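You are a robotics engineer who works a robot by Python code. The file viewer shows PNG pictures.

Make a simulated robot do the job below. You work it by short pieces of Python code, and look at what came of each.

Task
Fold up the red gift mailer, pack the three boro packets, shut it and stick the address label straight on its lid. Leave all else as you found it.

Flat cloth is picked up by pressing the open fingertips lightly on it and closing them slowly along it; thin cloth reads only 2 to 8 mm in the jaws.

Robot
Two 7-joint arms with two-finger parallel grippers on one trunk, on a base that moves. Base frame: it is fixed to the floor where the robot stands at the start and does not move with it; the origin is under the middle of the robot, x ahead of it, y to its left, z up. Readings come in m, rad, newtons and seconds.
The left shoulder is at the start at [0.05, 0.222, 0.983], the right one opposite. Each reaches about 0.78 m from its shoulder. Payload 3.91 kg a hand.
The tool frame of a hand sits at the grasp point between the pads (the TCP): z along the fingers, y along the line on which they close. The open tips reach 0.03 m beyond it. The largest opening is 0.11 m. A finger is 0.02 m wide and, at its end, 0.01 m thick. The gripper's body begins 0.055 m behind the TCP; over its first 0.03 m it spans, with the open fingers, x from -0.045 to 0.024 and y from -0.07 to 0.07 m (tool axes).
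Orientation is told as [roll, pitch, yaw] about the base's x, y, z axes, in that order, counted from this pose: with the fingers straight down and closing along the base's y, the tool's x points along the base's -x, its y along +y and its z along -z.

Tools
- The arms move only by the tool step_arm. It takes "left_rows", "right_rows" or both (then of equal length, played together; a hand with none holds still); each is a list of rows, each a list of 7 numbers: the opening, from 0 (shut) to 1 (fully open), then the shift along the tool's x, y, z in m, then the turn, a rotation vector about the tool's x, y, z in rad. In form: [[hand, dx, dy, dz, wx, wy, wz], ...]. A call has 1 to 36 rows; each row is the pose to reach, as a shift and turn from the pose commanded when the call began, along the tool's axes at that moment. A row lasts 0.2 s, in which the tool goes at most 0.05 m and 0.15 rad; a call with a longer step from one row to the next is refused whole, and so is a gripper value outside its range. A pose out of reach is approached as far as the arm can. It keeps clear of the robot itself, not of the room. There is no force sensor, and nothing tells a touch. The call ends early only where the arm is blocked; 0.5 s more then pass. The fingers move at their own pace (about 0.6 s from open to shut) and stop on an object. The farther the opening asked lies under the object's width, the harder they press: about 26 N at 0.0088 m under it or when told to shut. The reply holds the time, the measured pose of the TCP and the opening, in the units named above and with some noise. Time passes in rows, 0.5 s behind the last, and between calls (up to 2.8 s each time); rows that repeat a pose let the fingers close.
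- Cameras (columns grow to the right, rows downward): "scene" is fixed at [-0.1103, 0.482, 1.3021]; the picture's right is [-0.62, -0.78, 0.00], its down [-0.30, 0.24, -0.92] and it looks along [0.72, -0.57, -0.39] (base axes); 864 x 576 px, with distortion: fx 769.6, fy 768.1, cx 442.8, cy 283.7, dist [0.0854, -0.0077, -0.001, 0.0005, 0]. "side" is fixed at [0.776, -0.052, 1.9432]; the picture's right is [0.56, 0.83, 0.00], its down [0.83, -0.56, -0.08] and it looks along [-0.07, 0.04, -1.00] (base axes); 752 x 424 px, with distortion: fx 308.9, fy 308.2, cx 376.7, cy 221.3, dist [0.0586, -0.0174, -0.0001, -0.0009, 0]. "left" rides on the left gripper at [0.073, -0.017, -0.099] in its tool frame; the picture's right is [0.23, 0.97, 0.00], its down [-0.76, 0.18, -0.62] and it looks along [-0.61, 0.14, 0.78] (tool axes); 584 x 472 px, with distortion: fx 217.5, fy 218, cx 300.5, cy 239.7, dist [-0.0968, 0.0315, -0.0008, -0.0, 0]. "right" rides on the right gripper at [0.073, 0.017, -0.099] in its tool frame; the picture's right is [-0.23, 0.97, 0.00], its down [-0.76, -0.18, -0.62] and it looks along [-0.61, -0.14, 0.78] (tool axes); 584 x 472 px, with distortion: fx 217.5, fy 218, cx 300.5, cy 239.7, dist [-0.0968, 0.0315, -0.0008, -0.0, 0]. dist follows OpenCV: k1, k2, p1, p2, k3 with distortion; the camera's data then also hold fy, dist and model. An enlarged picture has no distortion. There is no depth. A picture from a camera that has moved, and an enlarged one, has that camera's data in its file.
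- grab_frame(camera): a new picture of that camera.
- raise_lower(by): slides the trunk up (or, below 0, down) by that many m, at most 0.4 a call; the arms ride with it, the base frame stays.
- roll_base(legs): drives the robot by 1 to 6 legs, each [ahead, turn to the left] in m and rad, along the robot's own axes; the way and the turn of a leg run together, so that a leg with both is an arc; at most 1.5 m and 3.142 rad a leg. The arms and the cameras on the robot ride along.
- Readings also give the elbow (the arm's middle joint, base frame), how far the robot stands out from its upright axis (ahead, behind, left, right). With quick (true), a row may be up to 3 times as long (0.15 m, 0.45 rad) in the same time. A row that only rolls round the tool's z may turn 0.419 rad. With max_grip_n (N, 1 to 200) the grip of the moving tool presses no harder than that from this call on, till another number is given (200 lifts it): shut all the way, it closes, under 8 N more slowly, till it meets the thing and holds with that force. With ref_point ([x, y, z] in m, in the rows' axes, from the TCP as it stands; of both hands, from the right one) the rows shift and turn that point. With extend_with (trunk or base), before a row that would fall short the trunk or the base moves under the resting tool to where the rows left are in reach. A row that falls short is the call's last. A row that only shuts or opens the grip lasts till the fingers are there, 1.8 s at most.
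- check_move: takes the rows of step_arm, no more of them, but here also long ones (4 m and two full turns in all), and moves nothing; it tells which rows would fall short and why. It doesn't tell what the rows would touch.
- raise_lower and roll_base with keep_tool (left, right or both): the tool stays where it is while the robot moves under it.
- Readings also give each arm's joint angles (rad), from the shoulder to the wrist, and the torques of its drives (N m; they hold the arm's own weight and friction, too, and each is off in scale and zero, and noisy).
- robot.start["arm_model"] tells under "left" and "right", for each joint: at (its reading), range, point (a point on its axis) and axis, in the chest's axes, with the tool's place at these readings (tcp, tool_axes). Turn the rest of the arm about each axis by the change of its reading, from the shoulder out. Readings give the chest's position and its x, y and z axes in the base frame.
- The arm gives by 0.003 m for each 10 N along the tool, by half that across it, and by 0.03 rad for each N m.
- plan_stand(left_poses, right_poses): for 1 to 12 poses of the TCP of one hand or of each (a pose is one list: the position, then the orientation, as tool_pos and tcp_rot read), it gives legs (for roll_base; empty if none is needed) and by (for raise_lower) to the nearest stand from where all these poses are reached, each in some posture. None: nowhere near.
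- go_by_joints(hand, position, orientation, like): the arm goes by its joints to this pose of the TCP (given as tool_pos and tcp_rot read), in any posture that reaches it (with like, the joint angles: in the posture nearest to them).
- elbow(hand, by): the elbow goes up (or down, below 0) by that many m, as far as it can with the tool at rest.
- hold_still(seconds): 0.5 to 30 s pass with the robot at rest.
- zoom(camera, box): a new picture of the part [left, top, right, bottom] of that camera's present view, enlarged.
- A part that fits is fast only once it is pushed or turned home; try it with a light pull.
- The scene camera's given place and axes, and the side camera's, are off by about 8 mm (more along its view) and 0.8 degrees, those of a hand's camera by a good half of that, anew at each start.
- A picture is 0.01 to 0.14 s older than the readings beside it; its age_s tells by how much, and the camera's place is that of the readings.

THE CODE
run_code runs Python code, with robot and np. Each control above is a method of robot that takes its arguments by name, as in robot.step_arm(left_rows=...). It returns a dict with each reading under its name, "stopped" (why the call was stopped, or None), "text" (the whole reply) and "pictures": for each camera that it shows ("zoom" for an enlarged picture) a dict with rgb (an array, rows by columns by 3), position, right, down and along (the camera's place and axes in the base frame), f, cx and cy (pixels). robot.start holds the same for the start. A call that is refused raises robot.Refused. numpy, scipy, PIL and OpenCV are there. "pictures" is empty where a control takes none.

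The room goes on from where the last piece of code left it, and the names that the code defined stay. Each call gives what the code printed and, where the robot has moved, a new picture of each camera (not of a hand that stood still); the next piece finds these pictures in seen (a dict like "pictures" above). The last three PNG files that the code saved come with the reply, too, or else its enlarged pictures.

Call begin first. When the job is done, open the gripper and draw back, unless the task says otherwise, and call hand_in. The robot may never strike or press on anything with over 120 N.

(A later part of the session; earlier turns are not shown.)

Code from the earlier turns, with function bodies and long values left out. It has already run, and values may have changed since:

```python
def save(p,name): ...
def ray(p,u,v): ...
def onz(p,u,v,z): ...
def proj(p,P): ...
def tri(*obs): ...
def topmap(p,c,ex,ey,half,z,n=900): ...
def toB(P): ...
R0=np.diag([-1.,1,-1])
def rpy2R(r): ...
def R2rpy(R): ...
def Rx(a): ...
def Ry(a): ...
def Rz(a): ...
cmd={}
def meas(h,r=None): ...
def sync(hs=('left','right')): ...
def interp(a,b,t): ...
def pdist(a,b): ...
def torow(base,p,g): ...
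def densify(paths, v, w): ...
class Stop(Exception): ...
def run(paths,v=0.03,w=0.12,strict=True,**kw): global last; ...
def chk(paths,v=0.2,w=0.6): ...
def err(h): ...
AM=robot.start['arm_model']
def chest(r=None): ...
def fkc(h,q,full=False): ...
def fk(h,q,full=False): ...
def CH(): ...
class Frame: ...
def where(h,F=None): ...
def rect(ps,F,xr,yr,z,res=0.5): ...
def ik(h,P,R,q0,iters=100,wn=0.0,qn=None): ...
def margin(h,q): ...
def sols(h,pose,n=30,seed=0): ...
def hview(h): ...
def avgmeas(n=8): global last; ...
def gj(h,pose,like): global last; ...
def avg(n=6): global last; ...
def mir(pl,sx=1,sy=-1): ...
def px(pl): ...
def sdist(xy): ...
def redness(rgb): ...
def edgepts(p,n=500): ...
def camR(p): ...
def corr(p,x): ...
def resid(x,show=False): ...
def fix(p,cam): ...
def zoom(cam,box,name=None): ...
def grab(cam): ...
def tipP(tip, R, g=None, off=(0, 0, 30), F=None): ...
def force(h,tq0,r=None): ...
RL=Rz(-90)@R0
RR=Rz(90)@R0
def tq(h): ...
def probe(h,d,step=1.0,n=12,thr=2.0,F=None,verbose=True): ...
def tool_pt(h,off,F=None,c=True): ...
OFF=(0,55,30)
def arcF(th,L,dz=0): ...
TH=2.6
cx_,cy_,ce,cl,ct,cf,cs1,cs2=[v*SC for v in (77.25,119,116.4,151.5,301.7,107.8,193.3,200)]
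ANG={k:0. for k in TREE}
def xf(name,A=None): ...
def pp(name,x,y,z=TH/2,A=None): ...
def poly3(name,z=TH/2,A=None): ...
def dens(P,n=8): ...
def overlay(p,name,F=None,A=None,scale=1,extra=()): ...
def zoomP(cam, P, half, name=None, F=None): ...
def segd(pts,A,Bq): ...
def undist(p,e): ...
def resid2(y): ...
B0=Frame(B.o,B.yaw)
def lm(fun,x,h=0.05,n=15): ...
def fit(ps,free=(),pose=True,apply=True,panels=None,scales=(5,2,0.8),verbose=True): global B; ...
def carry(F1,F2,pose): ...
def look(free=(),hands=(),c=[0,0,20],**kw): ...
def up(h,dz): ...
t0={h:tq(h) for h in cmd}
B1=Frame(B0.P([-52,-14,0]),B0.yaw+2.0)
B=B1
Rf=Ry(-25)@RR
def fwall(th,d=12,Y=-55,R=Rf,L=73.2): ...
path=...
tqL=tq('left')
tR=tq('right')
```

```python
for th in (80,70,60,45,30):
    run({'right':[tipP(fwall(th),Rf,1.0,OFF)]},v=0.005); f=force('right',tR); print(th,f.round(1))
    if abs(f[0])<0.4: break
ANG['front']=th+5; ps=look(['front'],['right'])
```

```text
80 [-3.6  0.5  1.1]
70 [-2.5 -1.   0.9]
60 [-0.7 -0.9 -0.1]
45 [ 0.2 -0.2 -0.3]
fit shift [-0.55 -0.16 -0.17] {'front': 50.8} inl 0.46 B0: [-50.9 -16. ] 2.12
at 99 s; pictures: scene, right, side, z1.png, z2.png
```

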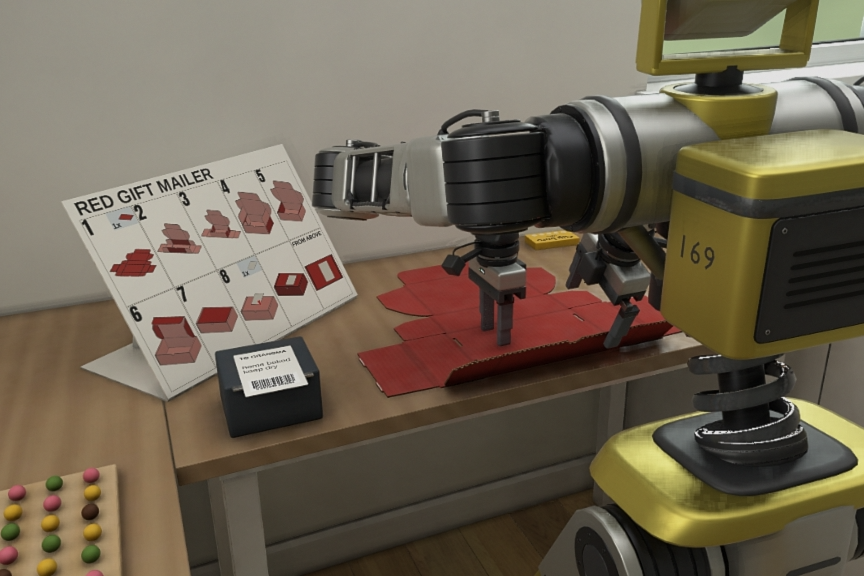

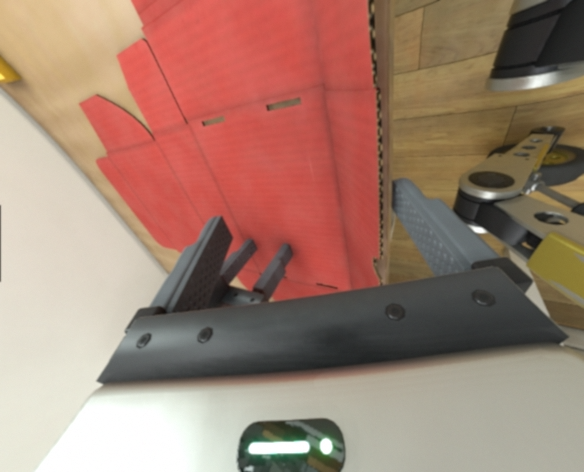

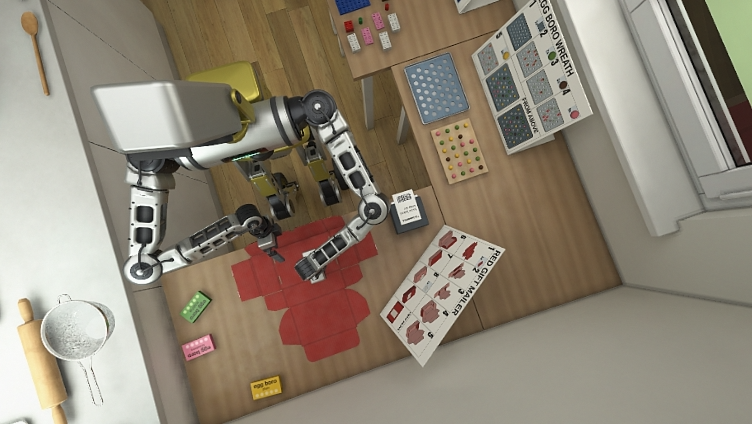

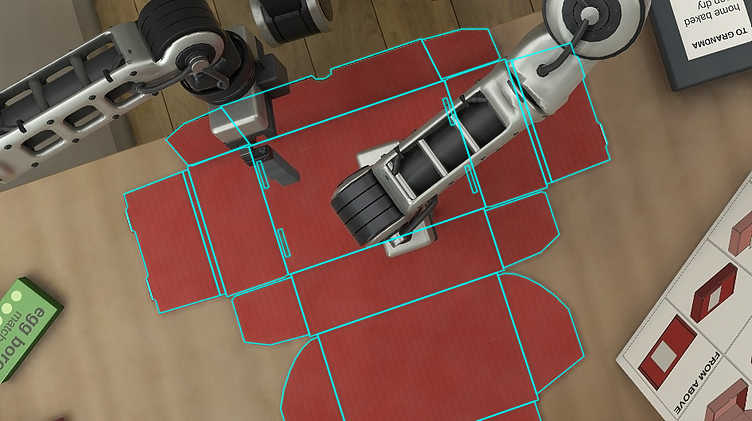

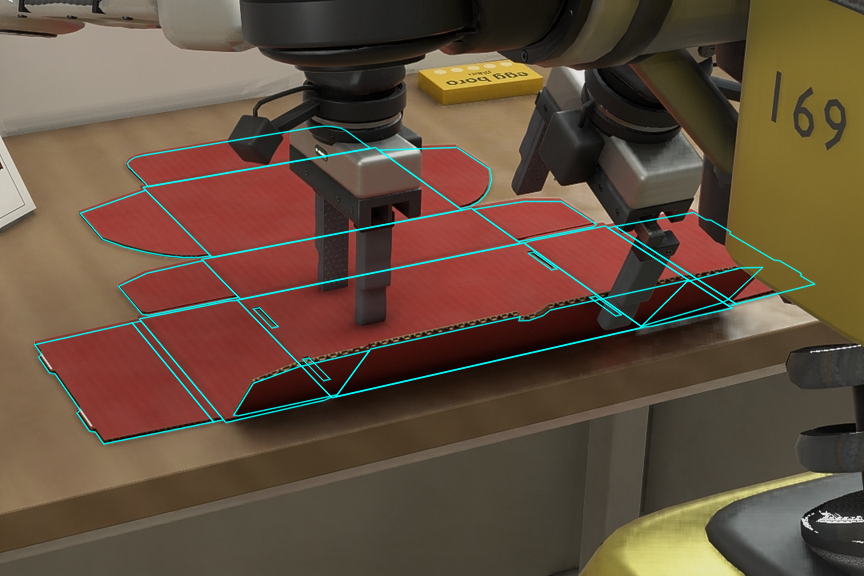

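```python
run({'left':[up('left',-2.5)]},v=0.003); print(force('left',tqL).round(1))
for th in (60,75,90,100,110,118,125):
    run({'right':[tipP(fwall(th),Rf,1.0,OFF)]},v=0.005); f=force('right',tR); print(th,f.round(1))
ANG['front']=120; ps=look(['front'],['right']); overlay(ps[2],'z1.png',scale=1.5)
for th in (110,100,90,78):
    run({'right':[tipP(fwall(th),Rf,1.0,OFF)]},v=0.005); f=force('right',tR); print(th,f.round(1))
ANG['front']=88; ps=[zoomP('side',[0,0,0],420),zoomP('scene',[0,0,20],300)]; fit(ps,['front']); overlay(ps[1],'z3.png')
```

```text
[ 0.1  1.4 14.4]
60 [-2.2 -1.1  1.8]
75 [-2.3 -0.3 -1.3]
90 [-3.5 -0.6 -0.8]
100 [-4.8 -1.9  1.4]
110 [-4.7 -0.8  2.8]
118 [-4.9  0.3  2. ]
125 [-5.  -0.2  2.3]
fit shift [ 0.75 -0.1   0.21] {'front': 120.2} inl 0.57 B0: [-50.2 -16. ] 2.33
110 [-2.  -0.3 -1.1]
100 [-1.2 -0.5 -1.4]
90 [-1.7 -0.2  0.2]
78 [-0.3 -0.3 -1. ]
fit shift [-0.09  0.07 -0.  ] {'front': 80.4} inl 0.64 B0: [-50.3 -16. ] 2.33
at 110 s; pictures: scene, right, side, z2.png, z1.png, z3.png
```

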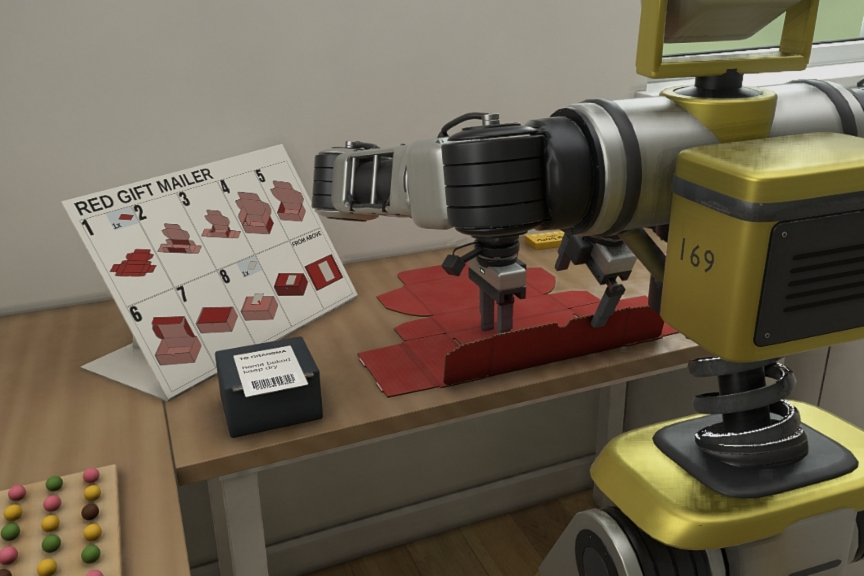

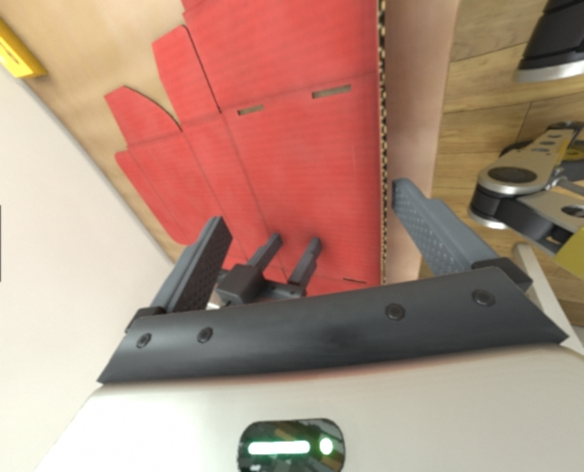

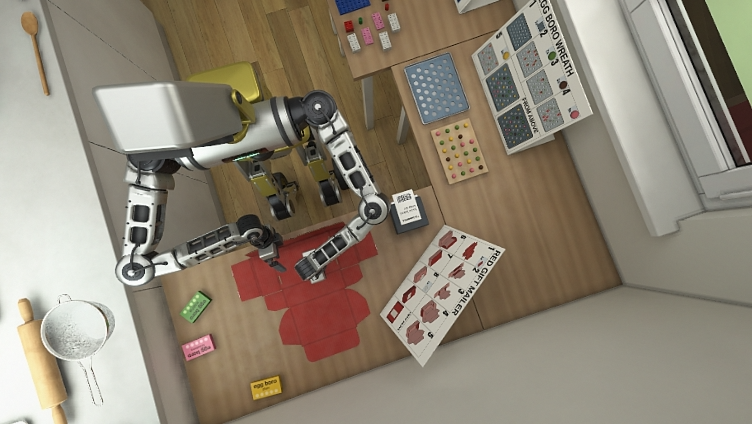

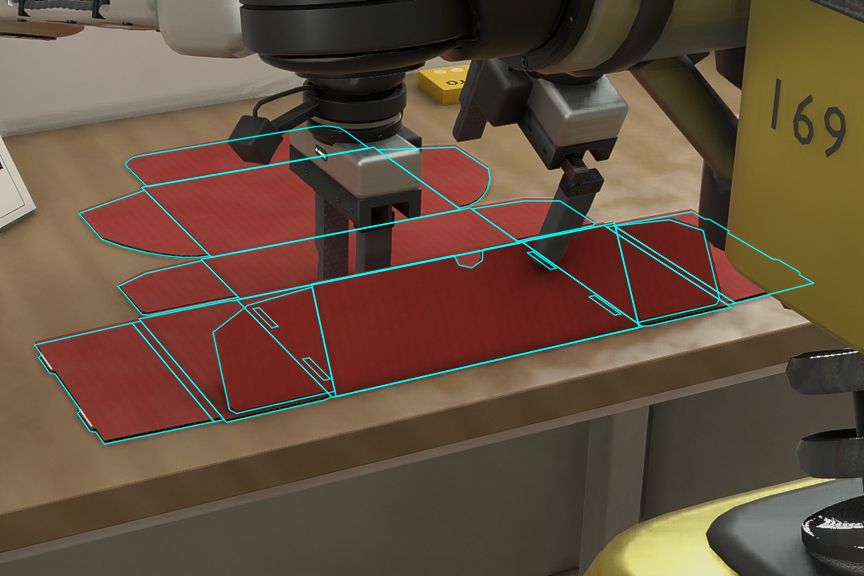

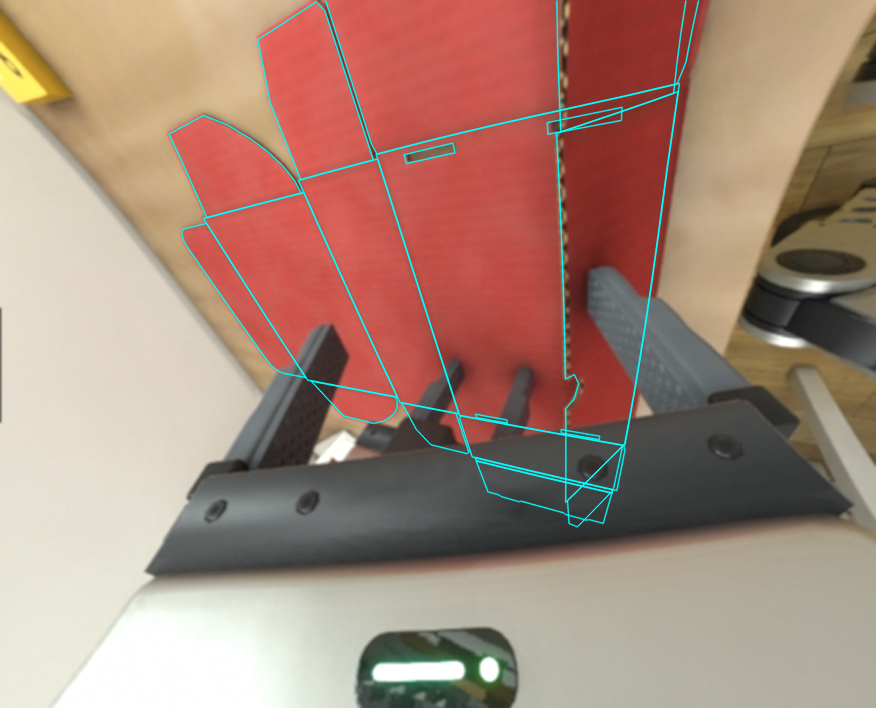

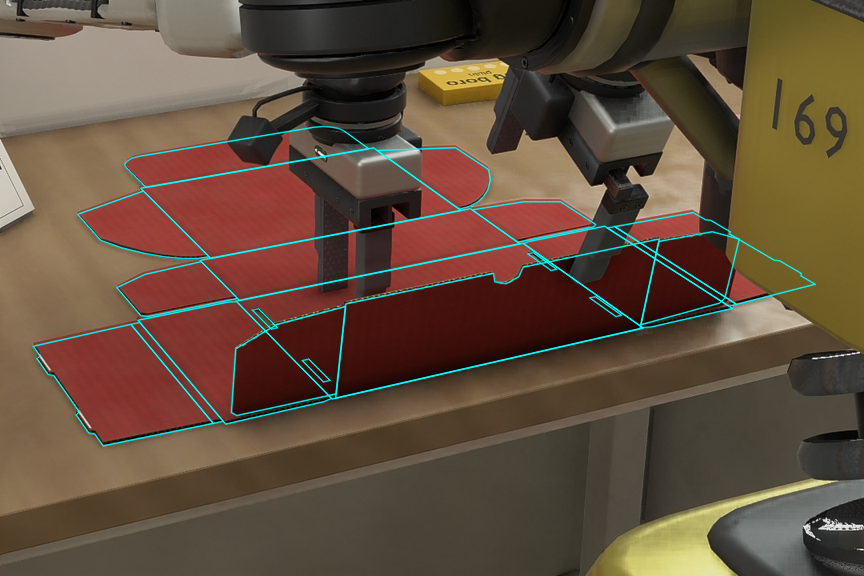

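```python
run({'right':[tipP(fwall(65),Rf,1.0,OFF)]},v=0.01)
last=robot.hold_still(seconds=20)
ps=[zoomP('side',[0,0,0],420),zoomP('scene',[0,0,20],300)]; fit(ps,['front'])
run({'right':[tipP(fwall(th),Rf,1.0,OFF) for th in (75,85,95,105,115,125,131,137)]},v=0.005); print(force('right',tR).round(1))
ANG['front']=132; ps=[zoomP('side',[0,0,0],420),zoomP('scene',[0,0,20],300)]; fit(ps,['front'])
run({'right':[tipP(fwall(th),Rf,1.0,OFF) for th in (125,115,105,95,85,75)]},v=0.005)
ANG['front']=90; ps=look(['front'])
```

```text
fit shift [-0.08 -0.05  0.  ] {'front': 80.7} inl 0.64 B0: [-50.4 -16. ] 2.33
[-4.   0.2  4.9]
fit shift [ 0.24 -0.08  0.04] {'front': 121.3} inl 0.67 B0: [-50.1 -16.1] 2.38
fit shift [-0.17  0.1  -0.02] {'front': 92.1} inl 0.67 B0: [-50.3 -16. ] 2.35
at 140 s; pictures: scene, right, side, z1.png, z2.png
```

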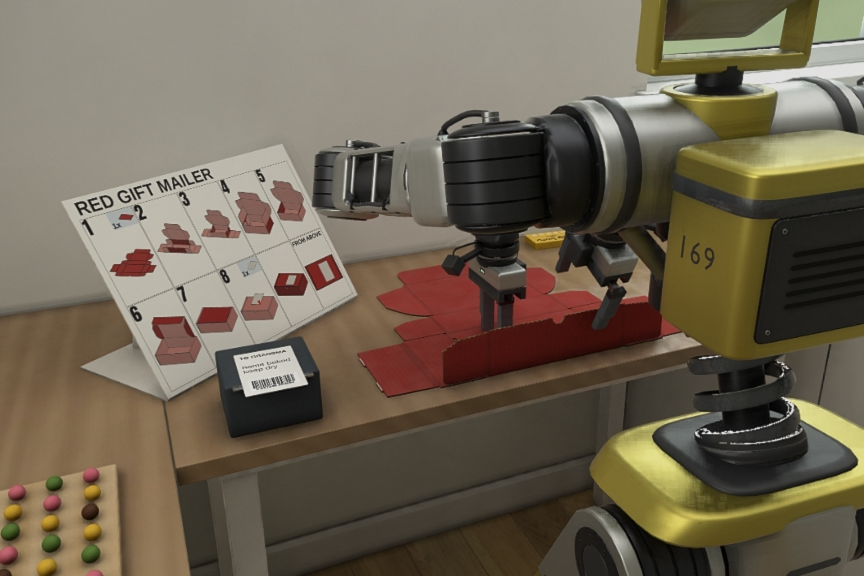

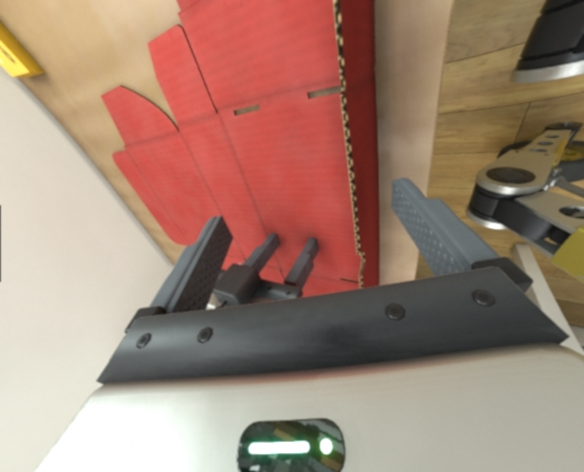

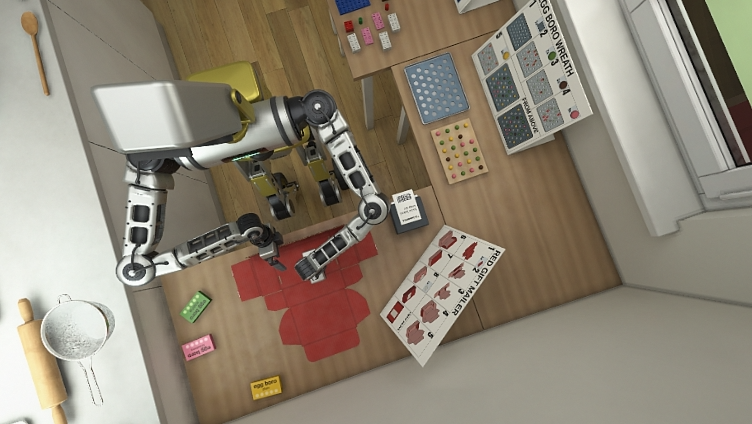

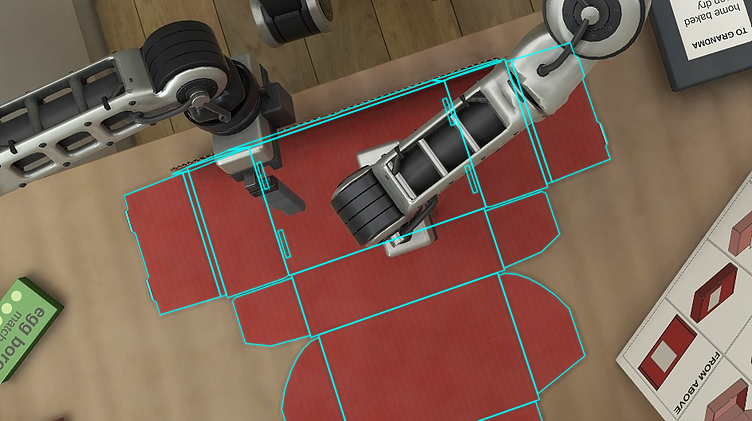

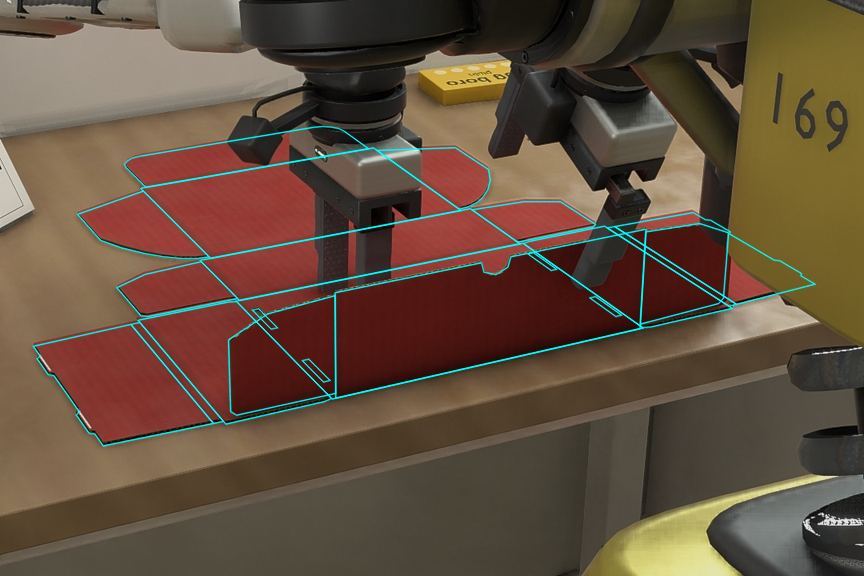

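```python
def onpanel(name,pt,R,g=None,off=(0,0,30),A=None,**ang):
    AA=dict(ANG if A is None else A); AA.update(ang); Rp,tp=xf(name,AA)
    return tipP(Rp@np.array(pt,float)+tp,Rp@R,g,off)
def track(h,poses,q=None,start=None,show=True):
    q=np.array(last[h+'_joint angles'] if q is None else q); cur=start or cmd[h]; lim=np.array(AM[h]['range']); mid=lim.mean(1); okall=True
    for t in poses:
        d,a=pdist(cur,t); k=max(1,int(d/0.04),int(a/0.2))
        for j in range(1,k+1):
            p,R=interp(cur,t,j/k); q,ok=ik(h,p,R,q,40); okall&=ok
        cur=t[:2]
        if show: print(ok,q.round(2),'m',margin(h,q).min().round(2),'elbow',B.inv(fk(h,q,True)[2][3]).round(0))
    return q,okall
RE=Rz(180)@R0
pre=[tipP([-100,-70,130],RR,1.0,OFF),tipP([40,-200,130],Rz(135)@R0,1.0,OFF),tipP([115,-193,40],Rx(4)@RE,1.0,OFF),tipP([115,-193,1],Rx(4)@RE,1.0,OFF),
 tipP([115,-187,20],Rx(35)@RE,1.0,OFF),tipP([115,-170,15],Rx(70)@RE,1.0,OFF),tipP([125,-110,10],Rx(70)@RE,1.0,OFF)]
sw=[onpanel('back',[130,-110,0],Rz(ip)@Rx(72)@RE,1.0,OFF,back=b) for b,ip in ((20,5),(45,20),(70,30),(90,35))]
track('right',pre+sw)
print(chk({'right':pre+sw}))
```

```text
True [ 1.54  0.57 -1.63  1.99  1.51 -1.51 -0.18] m 0.5 elbow [-117. -349.  369.]
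True [ 1.55  0.63 -1.63  1.51  1.56 -1.49 -1.51] m 0.51 elbow [-126. -363.  372.]
True [ 1.39  0.48 -1.66  1.22  1.53 -1.31 -2.43] m 0.57 elbow [-109. -324.  327.]
True [ 1.32  0.44 -1.68  1.15  1.5  -1.24 -2.46] m 0.54 elbow [-109. -315.  308.]
True [ 1.19  0.66 -1.4   1.14  1.93 -1.17 -2.88] m 0.12 elbow [-148. -371.  290.]
False [ 0.64  0.6  -0.52  1.24  1.86 -1.36 -2.88] m 0.12 elbow [-215. -362.  188.]
False [ 0.64  0.41 -0.45  1.17  1.7  -1.36 -2.88] m 0.12 elbow [-197. -312.  168.]
False [ 0.55  0.56 -0.5   1.54  1.65 -1.22 -2.88] m 0.12 elbow [-229. -351.  169.]
False [ 0.54  0.56 -0.5   1.82  1.49 -1.25 -2.88] m 0.12 elbow [-232. -350.  167.]
False [ 0.54  0.56 -0.5   2.02  1.49 -1.25 -2.88] m 0.12 elbow [-232. -350.  167.]
False [ 0.54  0.56 -0.5   2.16  1.49 -1.25 -2.88] m 0.12 elbow [-232. -350.  167.]
right hand would fall short: row 8, 9, 10, 11, 12, 13, 14 (row 8: joint 7 at its end (1 is at the shoulder); short by 0.003 m and 0.087 rad; another posture of the arm reaches the last pose; with extend_with the robot looks for a place from which the rows are in reach)
at 140 s; pictures: scene, side
```

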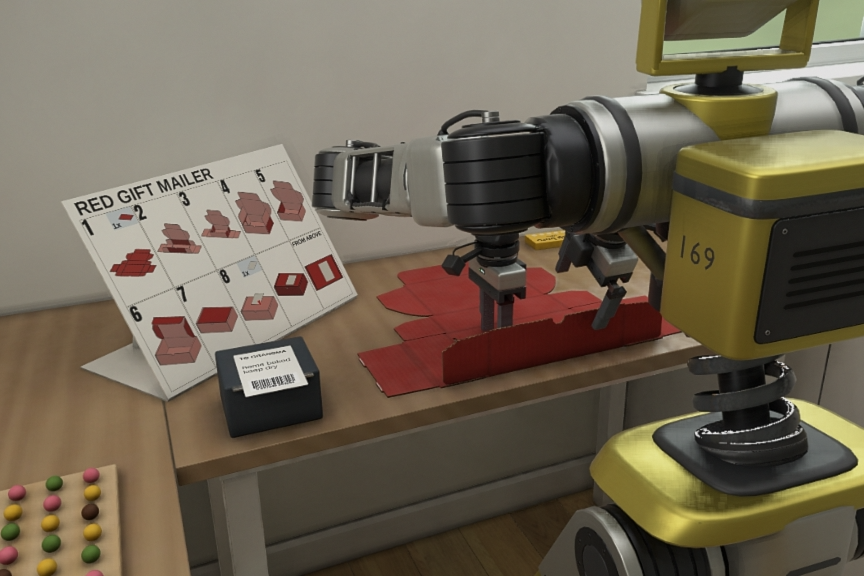

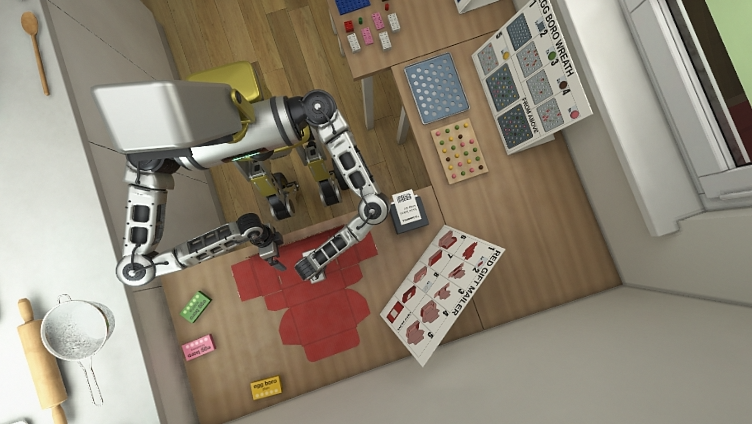

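```python
sw=[onpanel('back',[132,-110,0],Rz(-ip)@Rx(t)@RE,1.0,OFF,back=b) for b,ip,t in ((20,5,74),(45,15,80),(70,22,85),(90,25,88))]
for s in sw: print(B.R.T@s[1][:,2],B.R.T@s[1][:,0])
hi=tipP([60,-230,230],RE,1.0)
S=sols('right',hi)
for q in S[:6]: print(q.round(2))
qf=[q for q in S if q[5]>0][0]
track('right',pre[2:]+sw,qf,hi)
```

```text
[ 0.173   0.9576 -0.2304] [ 0.9361 -0.0872  0.3407]
[0.303  0.9513 0.0574] [ 0.683  -0.2588  0.683 ]
[0.2095 0.9237 0.3209] [ 0.3171 -0.3746  0.8713]
[0.0349 0.9058 0.4224] [ 0.     -0.4226  0.9063]
[ 1.8   0.82 -1.67  1.59 -1.41  1.64  0.73]
[ 2.16  0.72 -2.21  1.59 -1.13  1.37  0.64]
[ 1.42  0.77 -1.11  1.59 -1.68  1.92  0.74]
True [ 1.44  0.47 -1.75  1.22 -1.54  1.26  0.71] m 0.75 elbow [-106. -323.  340.]
True [ 1.37  0.44 -1.77  1.15 -1.57  1.19  0.68] m 0.79 elbow [-105. -314.  320.]
True [ 1.24  0.67 -1.49  1.14 -1.15  1.13  0.24] m 0.88 elbow [-146. -372.  300.]
True [ 1.    0.57 -1.2   0.67 -0.66  1.43 -0.31] m 0.58 elbow [-155. -348.  244.]
True [ 1.    0.48 -1.21  0.72 -0.68  1.31 -0.26] m 0.68 elbow [-145. -325.  237.]
True [ 0.81  0.64 -1.07  1.04 -0.62  1.07 -0.57] m 0.94 elbow [-192. -365.  213.]
True [ 0.49  0.65 -0.79  1.18 -0.46  1.04 -1.16] m 0.96 elbow [-250. -369.  170.]
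True [ 0.42  0.49 -0.65  0.93 -0.41  1.41 -1.71] m 0.59 elbow [-253. -328.  140.]
True [ 0.57  0.32 -0.65  0.48 -0.5   1.83 -2.13] m 0.18 elbow [-208. -283.  146.]
at 140 s; pictures: none, as the robot has not moved
```

```python
sw=[onpanel('back',[132,-110,0],Rz(ip)@Rx(t)@RE,1.0,OFF,back=b) for b,ip,t in ((20,3,74),(45,12,80),(70,22,85),(90,25,88))]
q,ok=track('right',pre[2:]+sw,qf,hi)
run({'right':[up('right',60),B.pose([-60,-180,230],Rz(110)@R0,1.0)]})
gj('right',B.pose([20,-230,250],RE),qf); print(last['right_joint angles'],where('right'))
print(chk({'right':pre[2:]+sw}))
```

```text
True [ 1.44  0.47 -1.75  1.22 -1.54  1.26  0.71] m 0.75 elbow [-106. -323.  340.]
True [ 1.37  0.44 -1.77  1.15 -1.57  1.19  0.68] m 0.79 elbow [-105. -314.  320.]
True [ 1.24  0.67 -1.49  1.14 -1.15  1.13  0.24] m 0.88 elbow [-146. -372.  300.]
True [ 1.    0.57 -1.2   0.67 -0.66  1.43 -0.31] m 0.58 elbow [-155. -348.  244.]
True [ 1.    0.48 -1.21  0.72 -0.68  1.31 -0.26] m 0.68 elbow [-145. -325.  237.]
True [ 0.9   0.57 -1.12  0.89 -0.67  1.23 -0.6 ] m 0.77 elbow [-169. -349.  224.]
True [ 0.83  0.65 -1.06  1.03 -0.71  1.27 -1.  ] m 0.73 elbow [-189. -368.  220.]
True [ 0.78  0.76 -1.03  1.26 -0.85  1.2  -1.31] m 0.81 elbow [-212. -393.  224.]
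True [ 0.66  0.85 -0.99  1.45 -0.92  1.04 -1.59] m 0.97 elbow [-244. -413.  221.]
[1.777, 0.925, -1.658, 1.789, -1.428, 1.62, 0.822] (array([  19.8, -230.6,  249.3]), array([  -0.2,   -0.2, -179.9]), 0.1096)
every row is in reach
at 146 s; pictures: scene, right, side
```

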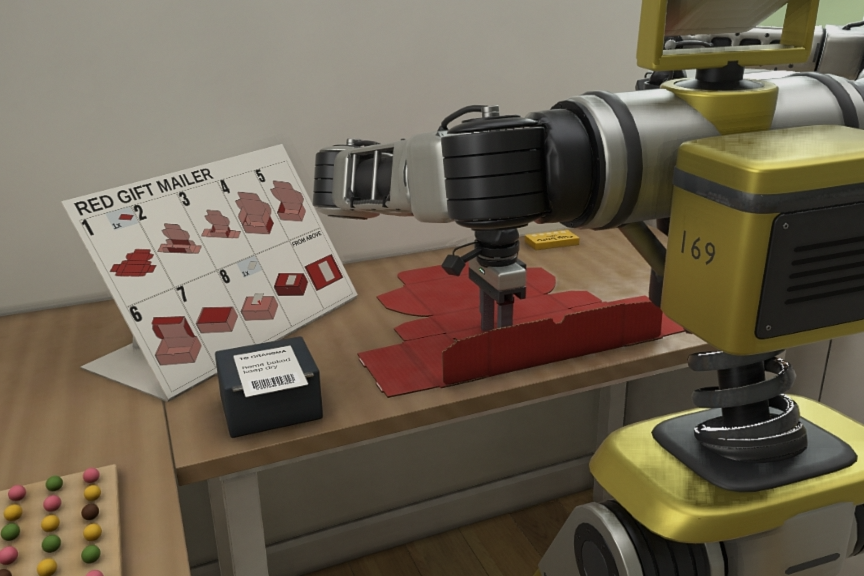

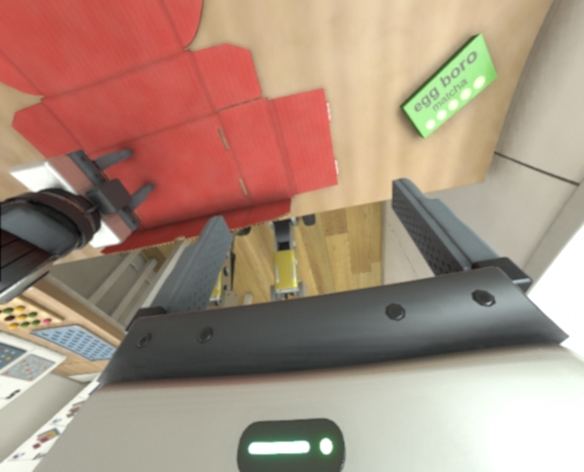

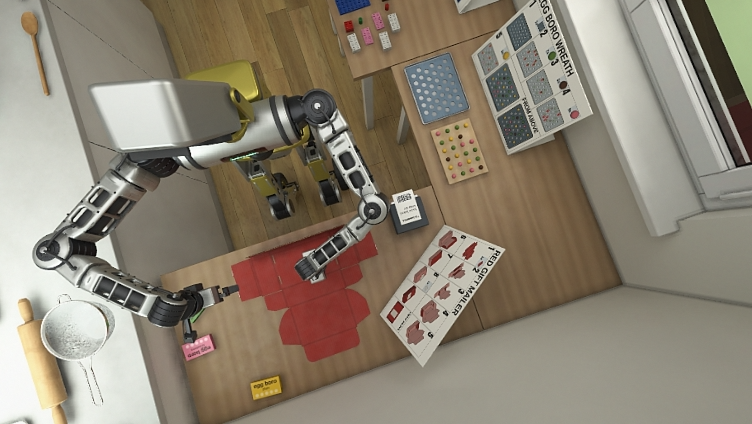

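```python
run({'left':[up('left',25),tipP([10,20,30],Rz(-40)@R0,0.8),tipP([5,15,25],R0,1.0),tipP([5,15,8],R0,1.0)]},v=0.02)
tqL=tq('left'); run({'left':[tipP([5,15,-4],R0)]},v=0.003); print(force('left',tqL).round(1))
run({'right':[tipP([115,-194,100],Rx(4)@RE,1.0,OFF),tipP([115,-194,7],Rx(4)@RE,1.0,OFF)]},v=0.02)
fit([zoomP('side',[40,0,0],420),zoomP('scene',[0,0,20],300)])
f,t0=probe('right',[0,0,-1],thr=2.5); s=tool_pt('right',OFF); print(s)
z0=s[2]+f*0.3+0.3
run({'right':[tipP([115,-194,z0],Rx(4)@RE,1.0,OFF)]})
f,tR=probe('right',[0,1,0],step=0.7,n=14,thr=3.0); s=tool_pt('right',OFF); print(f,s)
run({'right':[tipP(s+[0,dy,dz],Rx(t)@RE,1.0,OFF) for dy,dz,t in ((0.6,2,4),(1.3,5,6),(2.2,9,10),(3.5,13,16),(5,17,24))]},v=0.002,w=0.05); print(force('right',tR).round(1))
p=zoomP('right',[115,-170,10],70,'z1.png')
```

```text
[-5.1  4.1 17.2]
fit shift [ 0.12 -0.01  0.02] {} inl 0.61 B0: [-50.2 -16. ] 2.37
probe right 9 [array([ 0.5, -0.1, -0.4]), array([ 0.6, -1.1,  2.4]), array([ 0.8, -1.7,  3.4])]
[ 114.8165 -194.0239   -2.    ]
probe right 14 [array([-0.9, -1.7, -2.5]), array([-1.3, -2. , -1.6]), array([ 0.2, -2.9, -1.1])]
2.8910382439733926 [ 115.     -184.2      -0.6673]
[ 0.5 -5.9 -1.7]
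at 169 s; pictures: scene, right, left, side, z1.png
```

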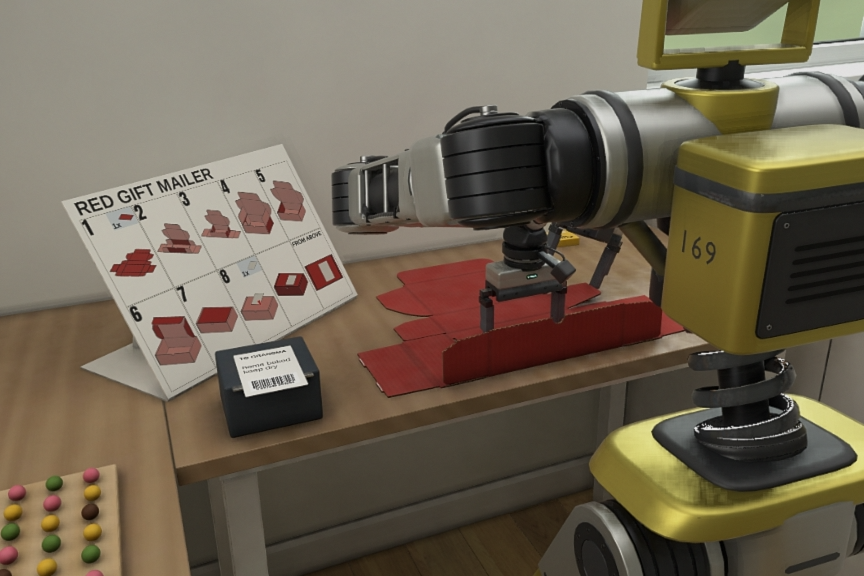

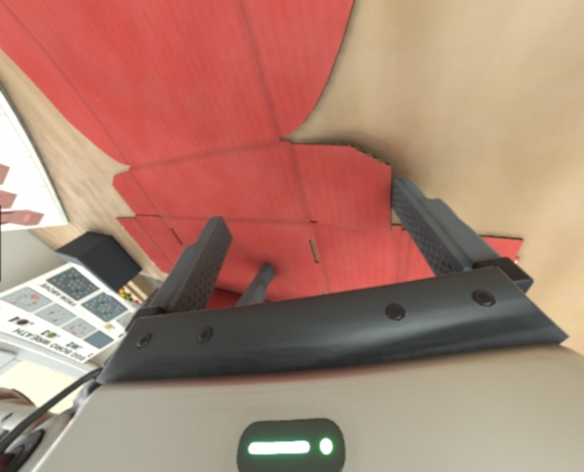

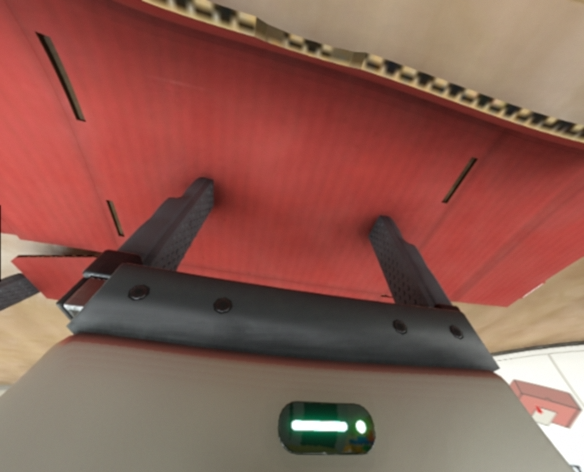

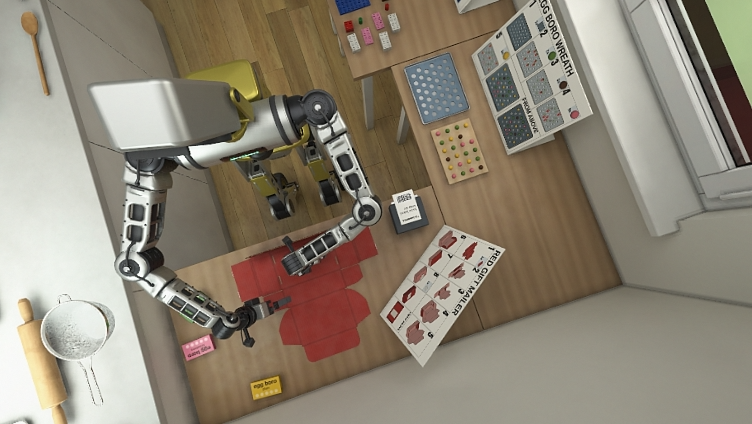

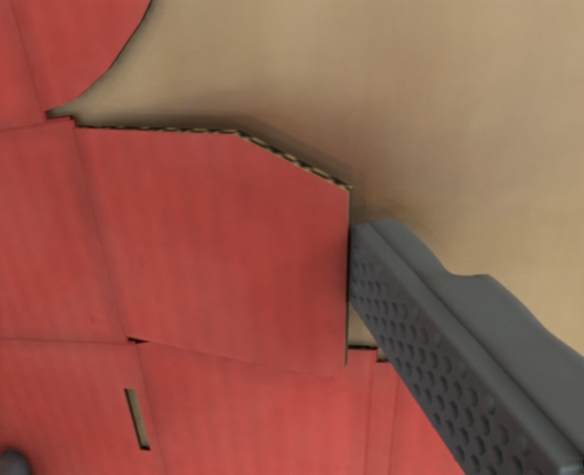

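```python
s=tool_pt('right',OFF)
run({'right':[tipP(s+[0,dy,dz],Rx(t)@RE,1.0,OFF) for dy,dz,t in ((0.7,1,35),(1.7,1.5,48),(3.5,1.5,60),(8,0.5,72))]},v=0.003,w=0.06); print(force('right',tR).round(1))
p=zoomP('right',[115,-160,10],70,'z1.png')
run({'right':[tipP([119,-155,12],Rx(73)@RE,1.0,OFF),tipP([128,-108,11],Rx(73)@RE,1.0,OFF)]},v=0.004); print(force('right',tR).round(1))
ANG['back']=10; ANG['earBR']=15
ps=[zoomP('side',[40,0,0],420),zoomP('scene',[80,0,20],300),grab('right')]; fit(ps,['back','earBR','lid']); overlay(ps[2],'z2.png',scale=1.5); overlay(ps[1],'z3.png')
```

```text
[ 0.5 -0.7 -1.9]
[-0.2 -2.3 -0.1]
fit shift [0.45 0.02 0.21] {'back': 0.0, 'earBR': -0.9, 'lid': 11.6} inl 0.39 B0: [-49.7 -16. ] 2.58
at 177 s; pictures: scene, right, side, z1.png, z2.png, z3.png
```

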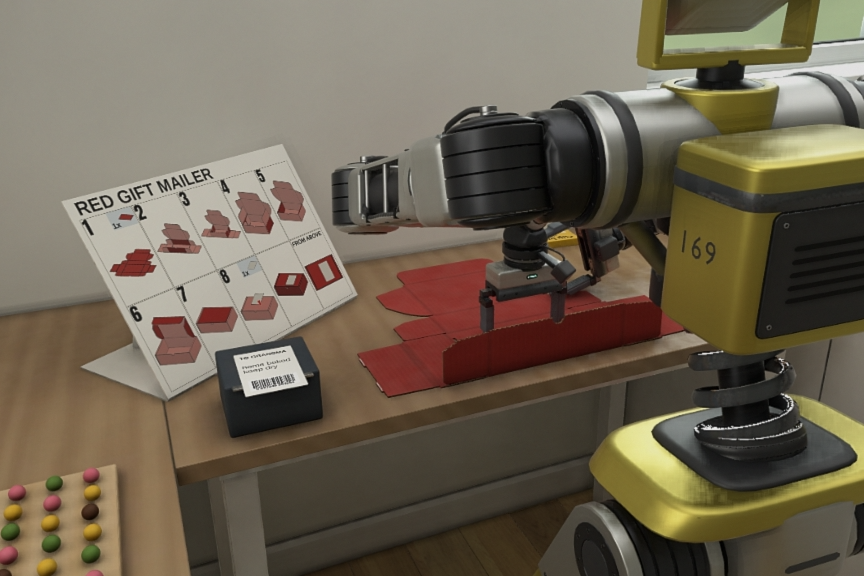

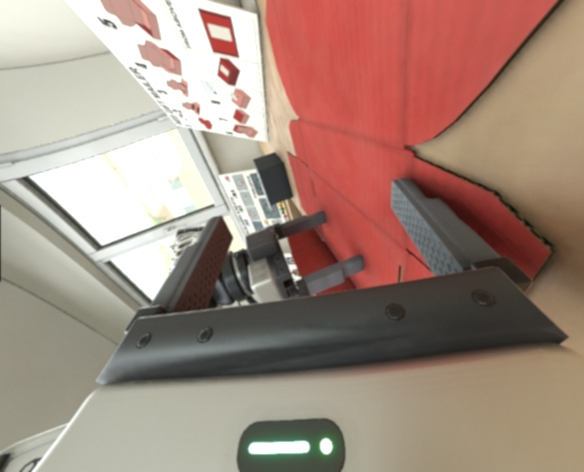

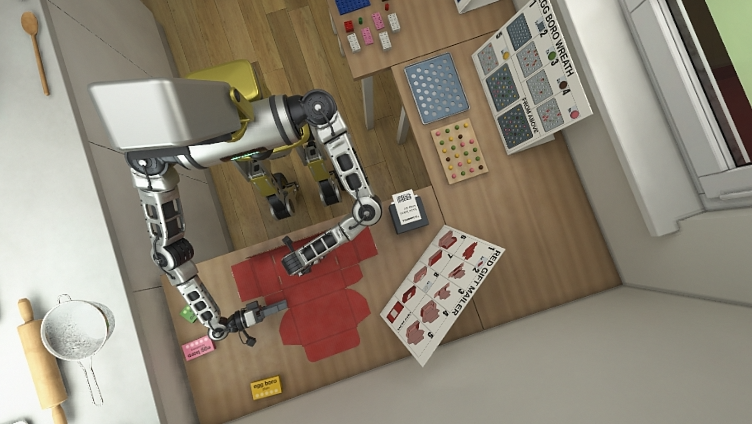

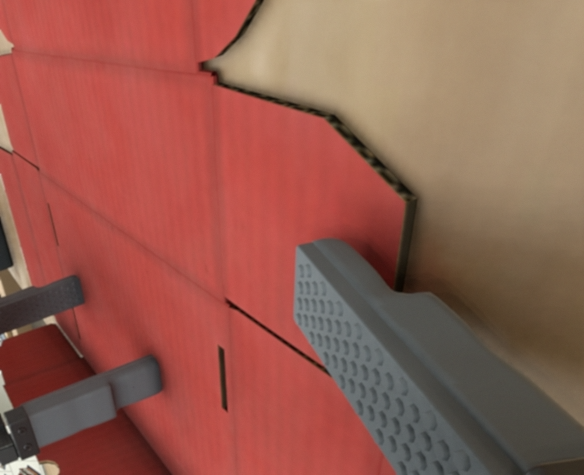

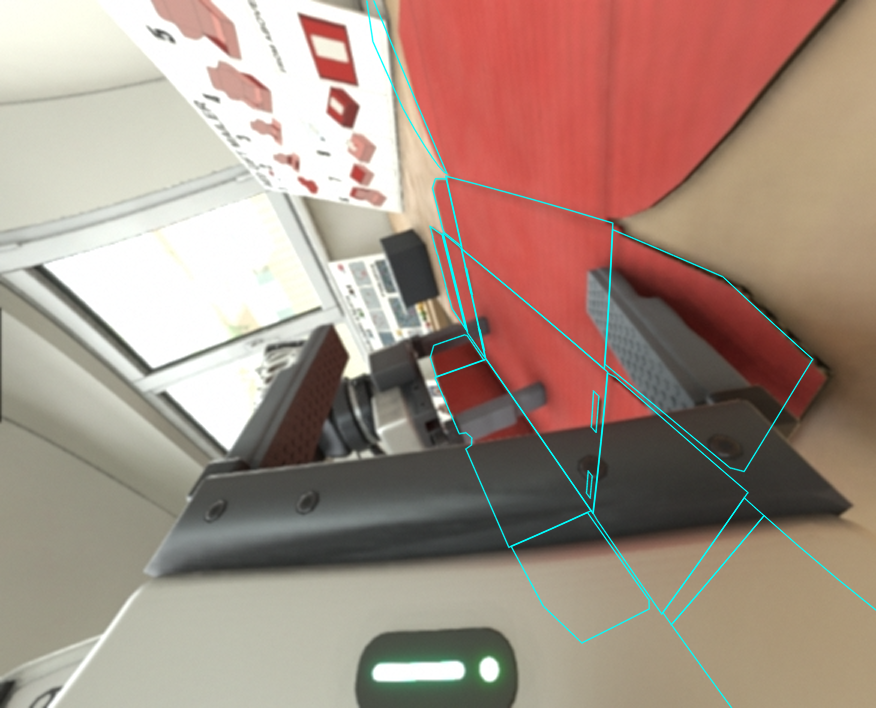

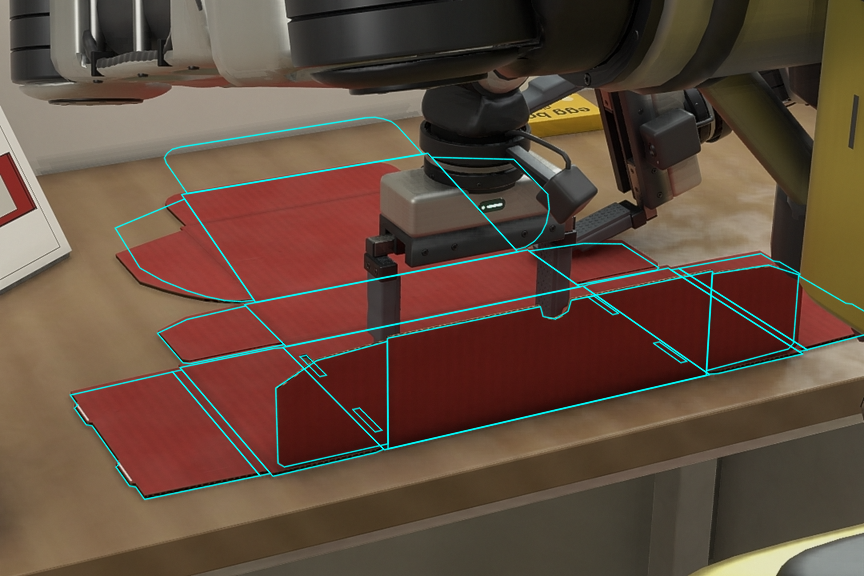

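```python
ANG.update(back=0,earBR=0,lid=0)
run({'right':[tipP([120,-170,45],Rx(55)@RE,1.0,OFF),tipP([115,-194,30],Rx(4)@RE,1.0,OFF),tipP([112,-194,4],Rx(4)@RE,1.0,OFF)]},v=0.02)
fit([zoomP('side',[40,0,0],420),zoomP('scene',[0,0,20],300),grab('right')])
f,t0=probe('right',[0,0,-1],thr=2.5); s=tool_pt('right',OFF); print(s)
z0=s[2]+f*0.3+0.3
run({'right':[tipP([112,-192,z0],Rx(4)@RE,1.0,OFF)]})
f,tR=probe('right',[0,1,0],step=0.8,n=12,thr=3.0); s=tool_pt('right',OFF); print(f,s)
Lr=-s[1]-ce
def eararc(th,pre): 
    t=np.radians(th); return [112,-ce-(Lr-pre)*np.cos(t),z0+(Lr-pre)*np.sin(t)]
run({'right':[tipP(eararc(th,pre),Rx(4)@RE,1.0,OFF) for th,pre in ((2,0.6),(4,1.2),(7,1.8),(11,2.2),(16,2.6),(22,3),(29,3.4),(36,4),(43,5),(50,6))]},v=0.005); print(force('right',tR).round(1))
p=zoomP('right',[115,-160,30],90,'z1.png')
run({'right':[tipP(np.array(eararc(50,6))+[0,-45,0],Rx(4)@RE,1.0,OFF)]},v=0.008)
ANG['earBR']=22
ps=[zoomP('side',[40,0,0],420),zoomP('scene',[80,0,20],300),grab('right')]; fit(ps,['earBR']); overlay(ps[2],'z2.png',scale=1.5); overlay(ps[1],'z3.png')
```

```text
fit shift [0.23 0.09 0.05] {} inl 0.55 B0: [-49.5 -15.9] 2.62
probe right 6 [array([-0.1, -0.4,  2. ]), array([ 1. , -0.1,  2.1]), array([-0.2,  0.2,  2.7])]
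[ 111.6119 -194.1819   -2.    ]
probe right 11 [array([-1.3, -1.9,  0.6]), array([-0.1, -2.7,  0.9]), array([ 0.4, -3.1, -0.6])]
3.148384321381763 [ 112.     -183.2      -0.8814]
[ 0.  -8.7  5.5]
fit shift [-0.04  0.72  0.27] {'earBR': 21.9} inl 0.62 B0: [-49.6 -15.2] 2.9
at 193 s; pictures: scene, right, side, z1.png, z2.png, z3.png
```

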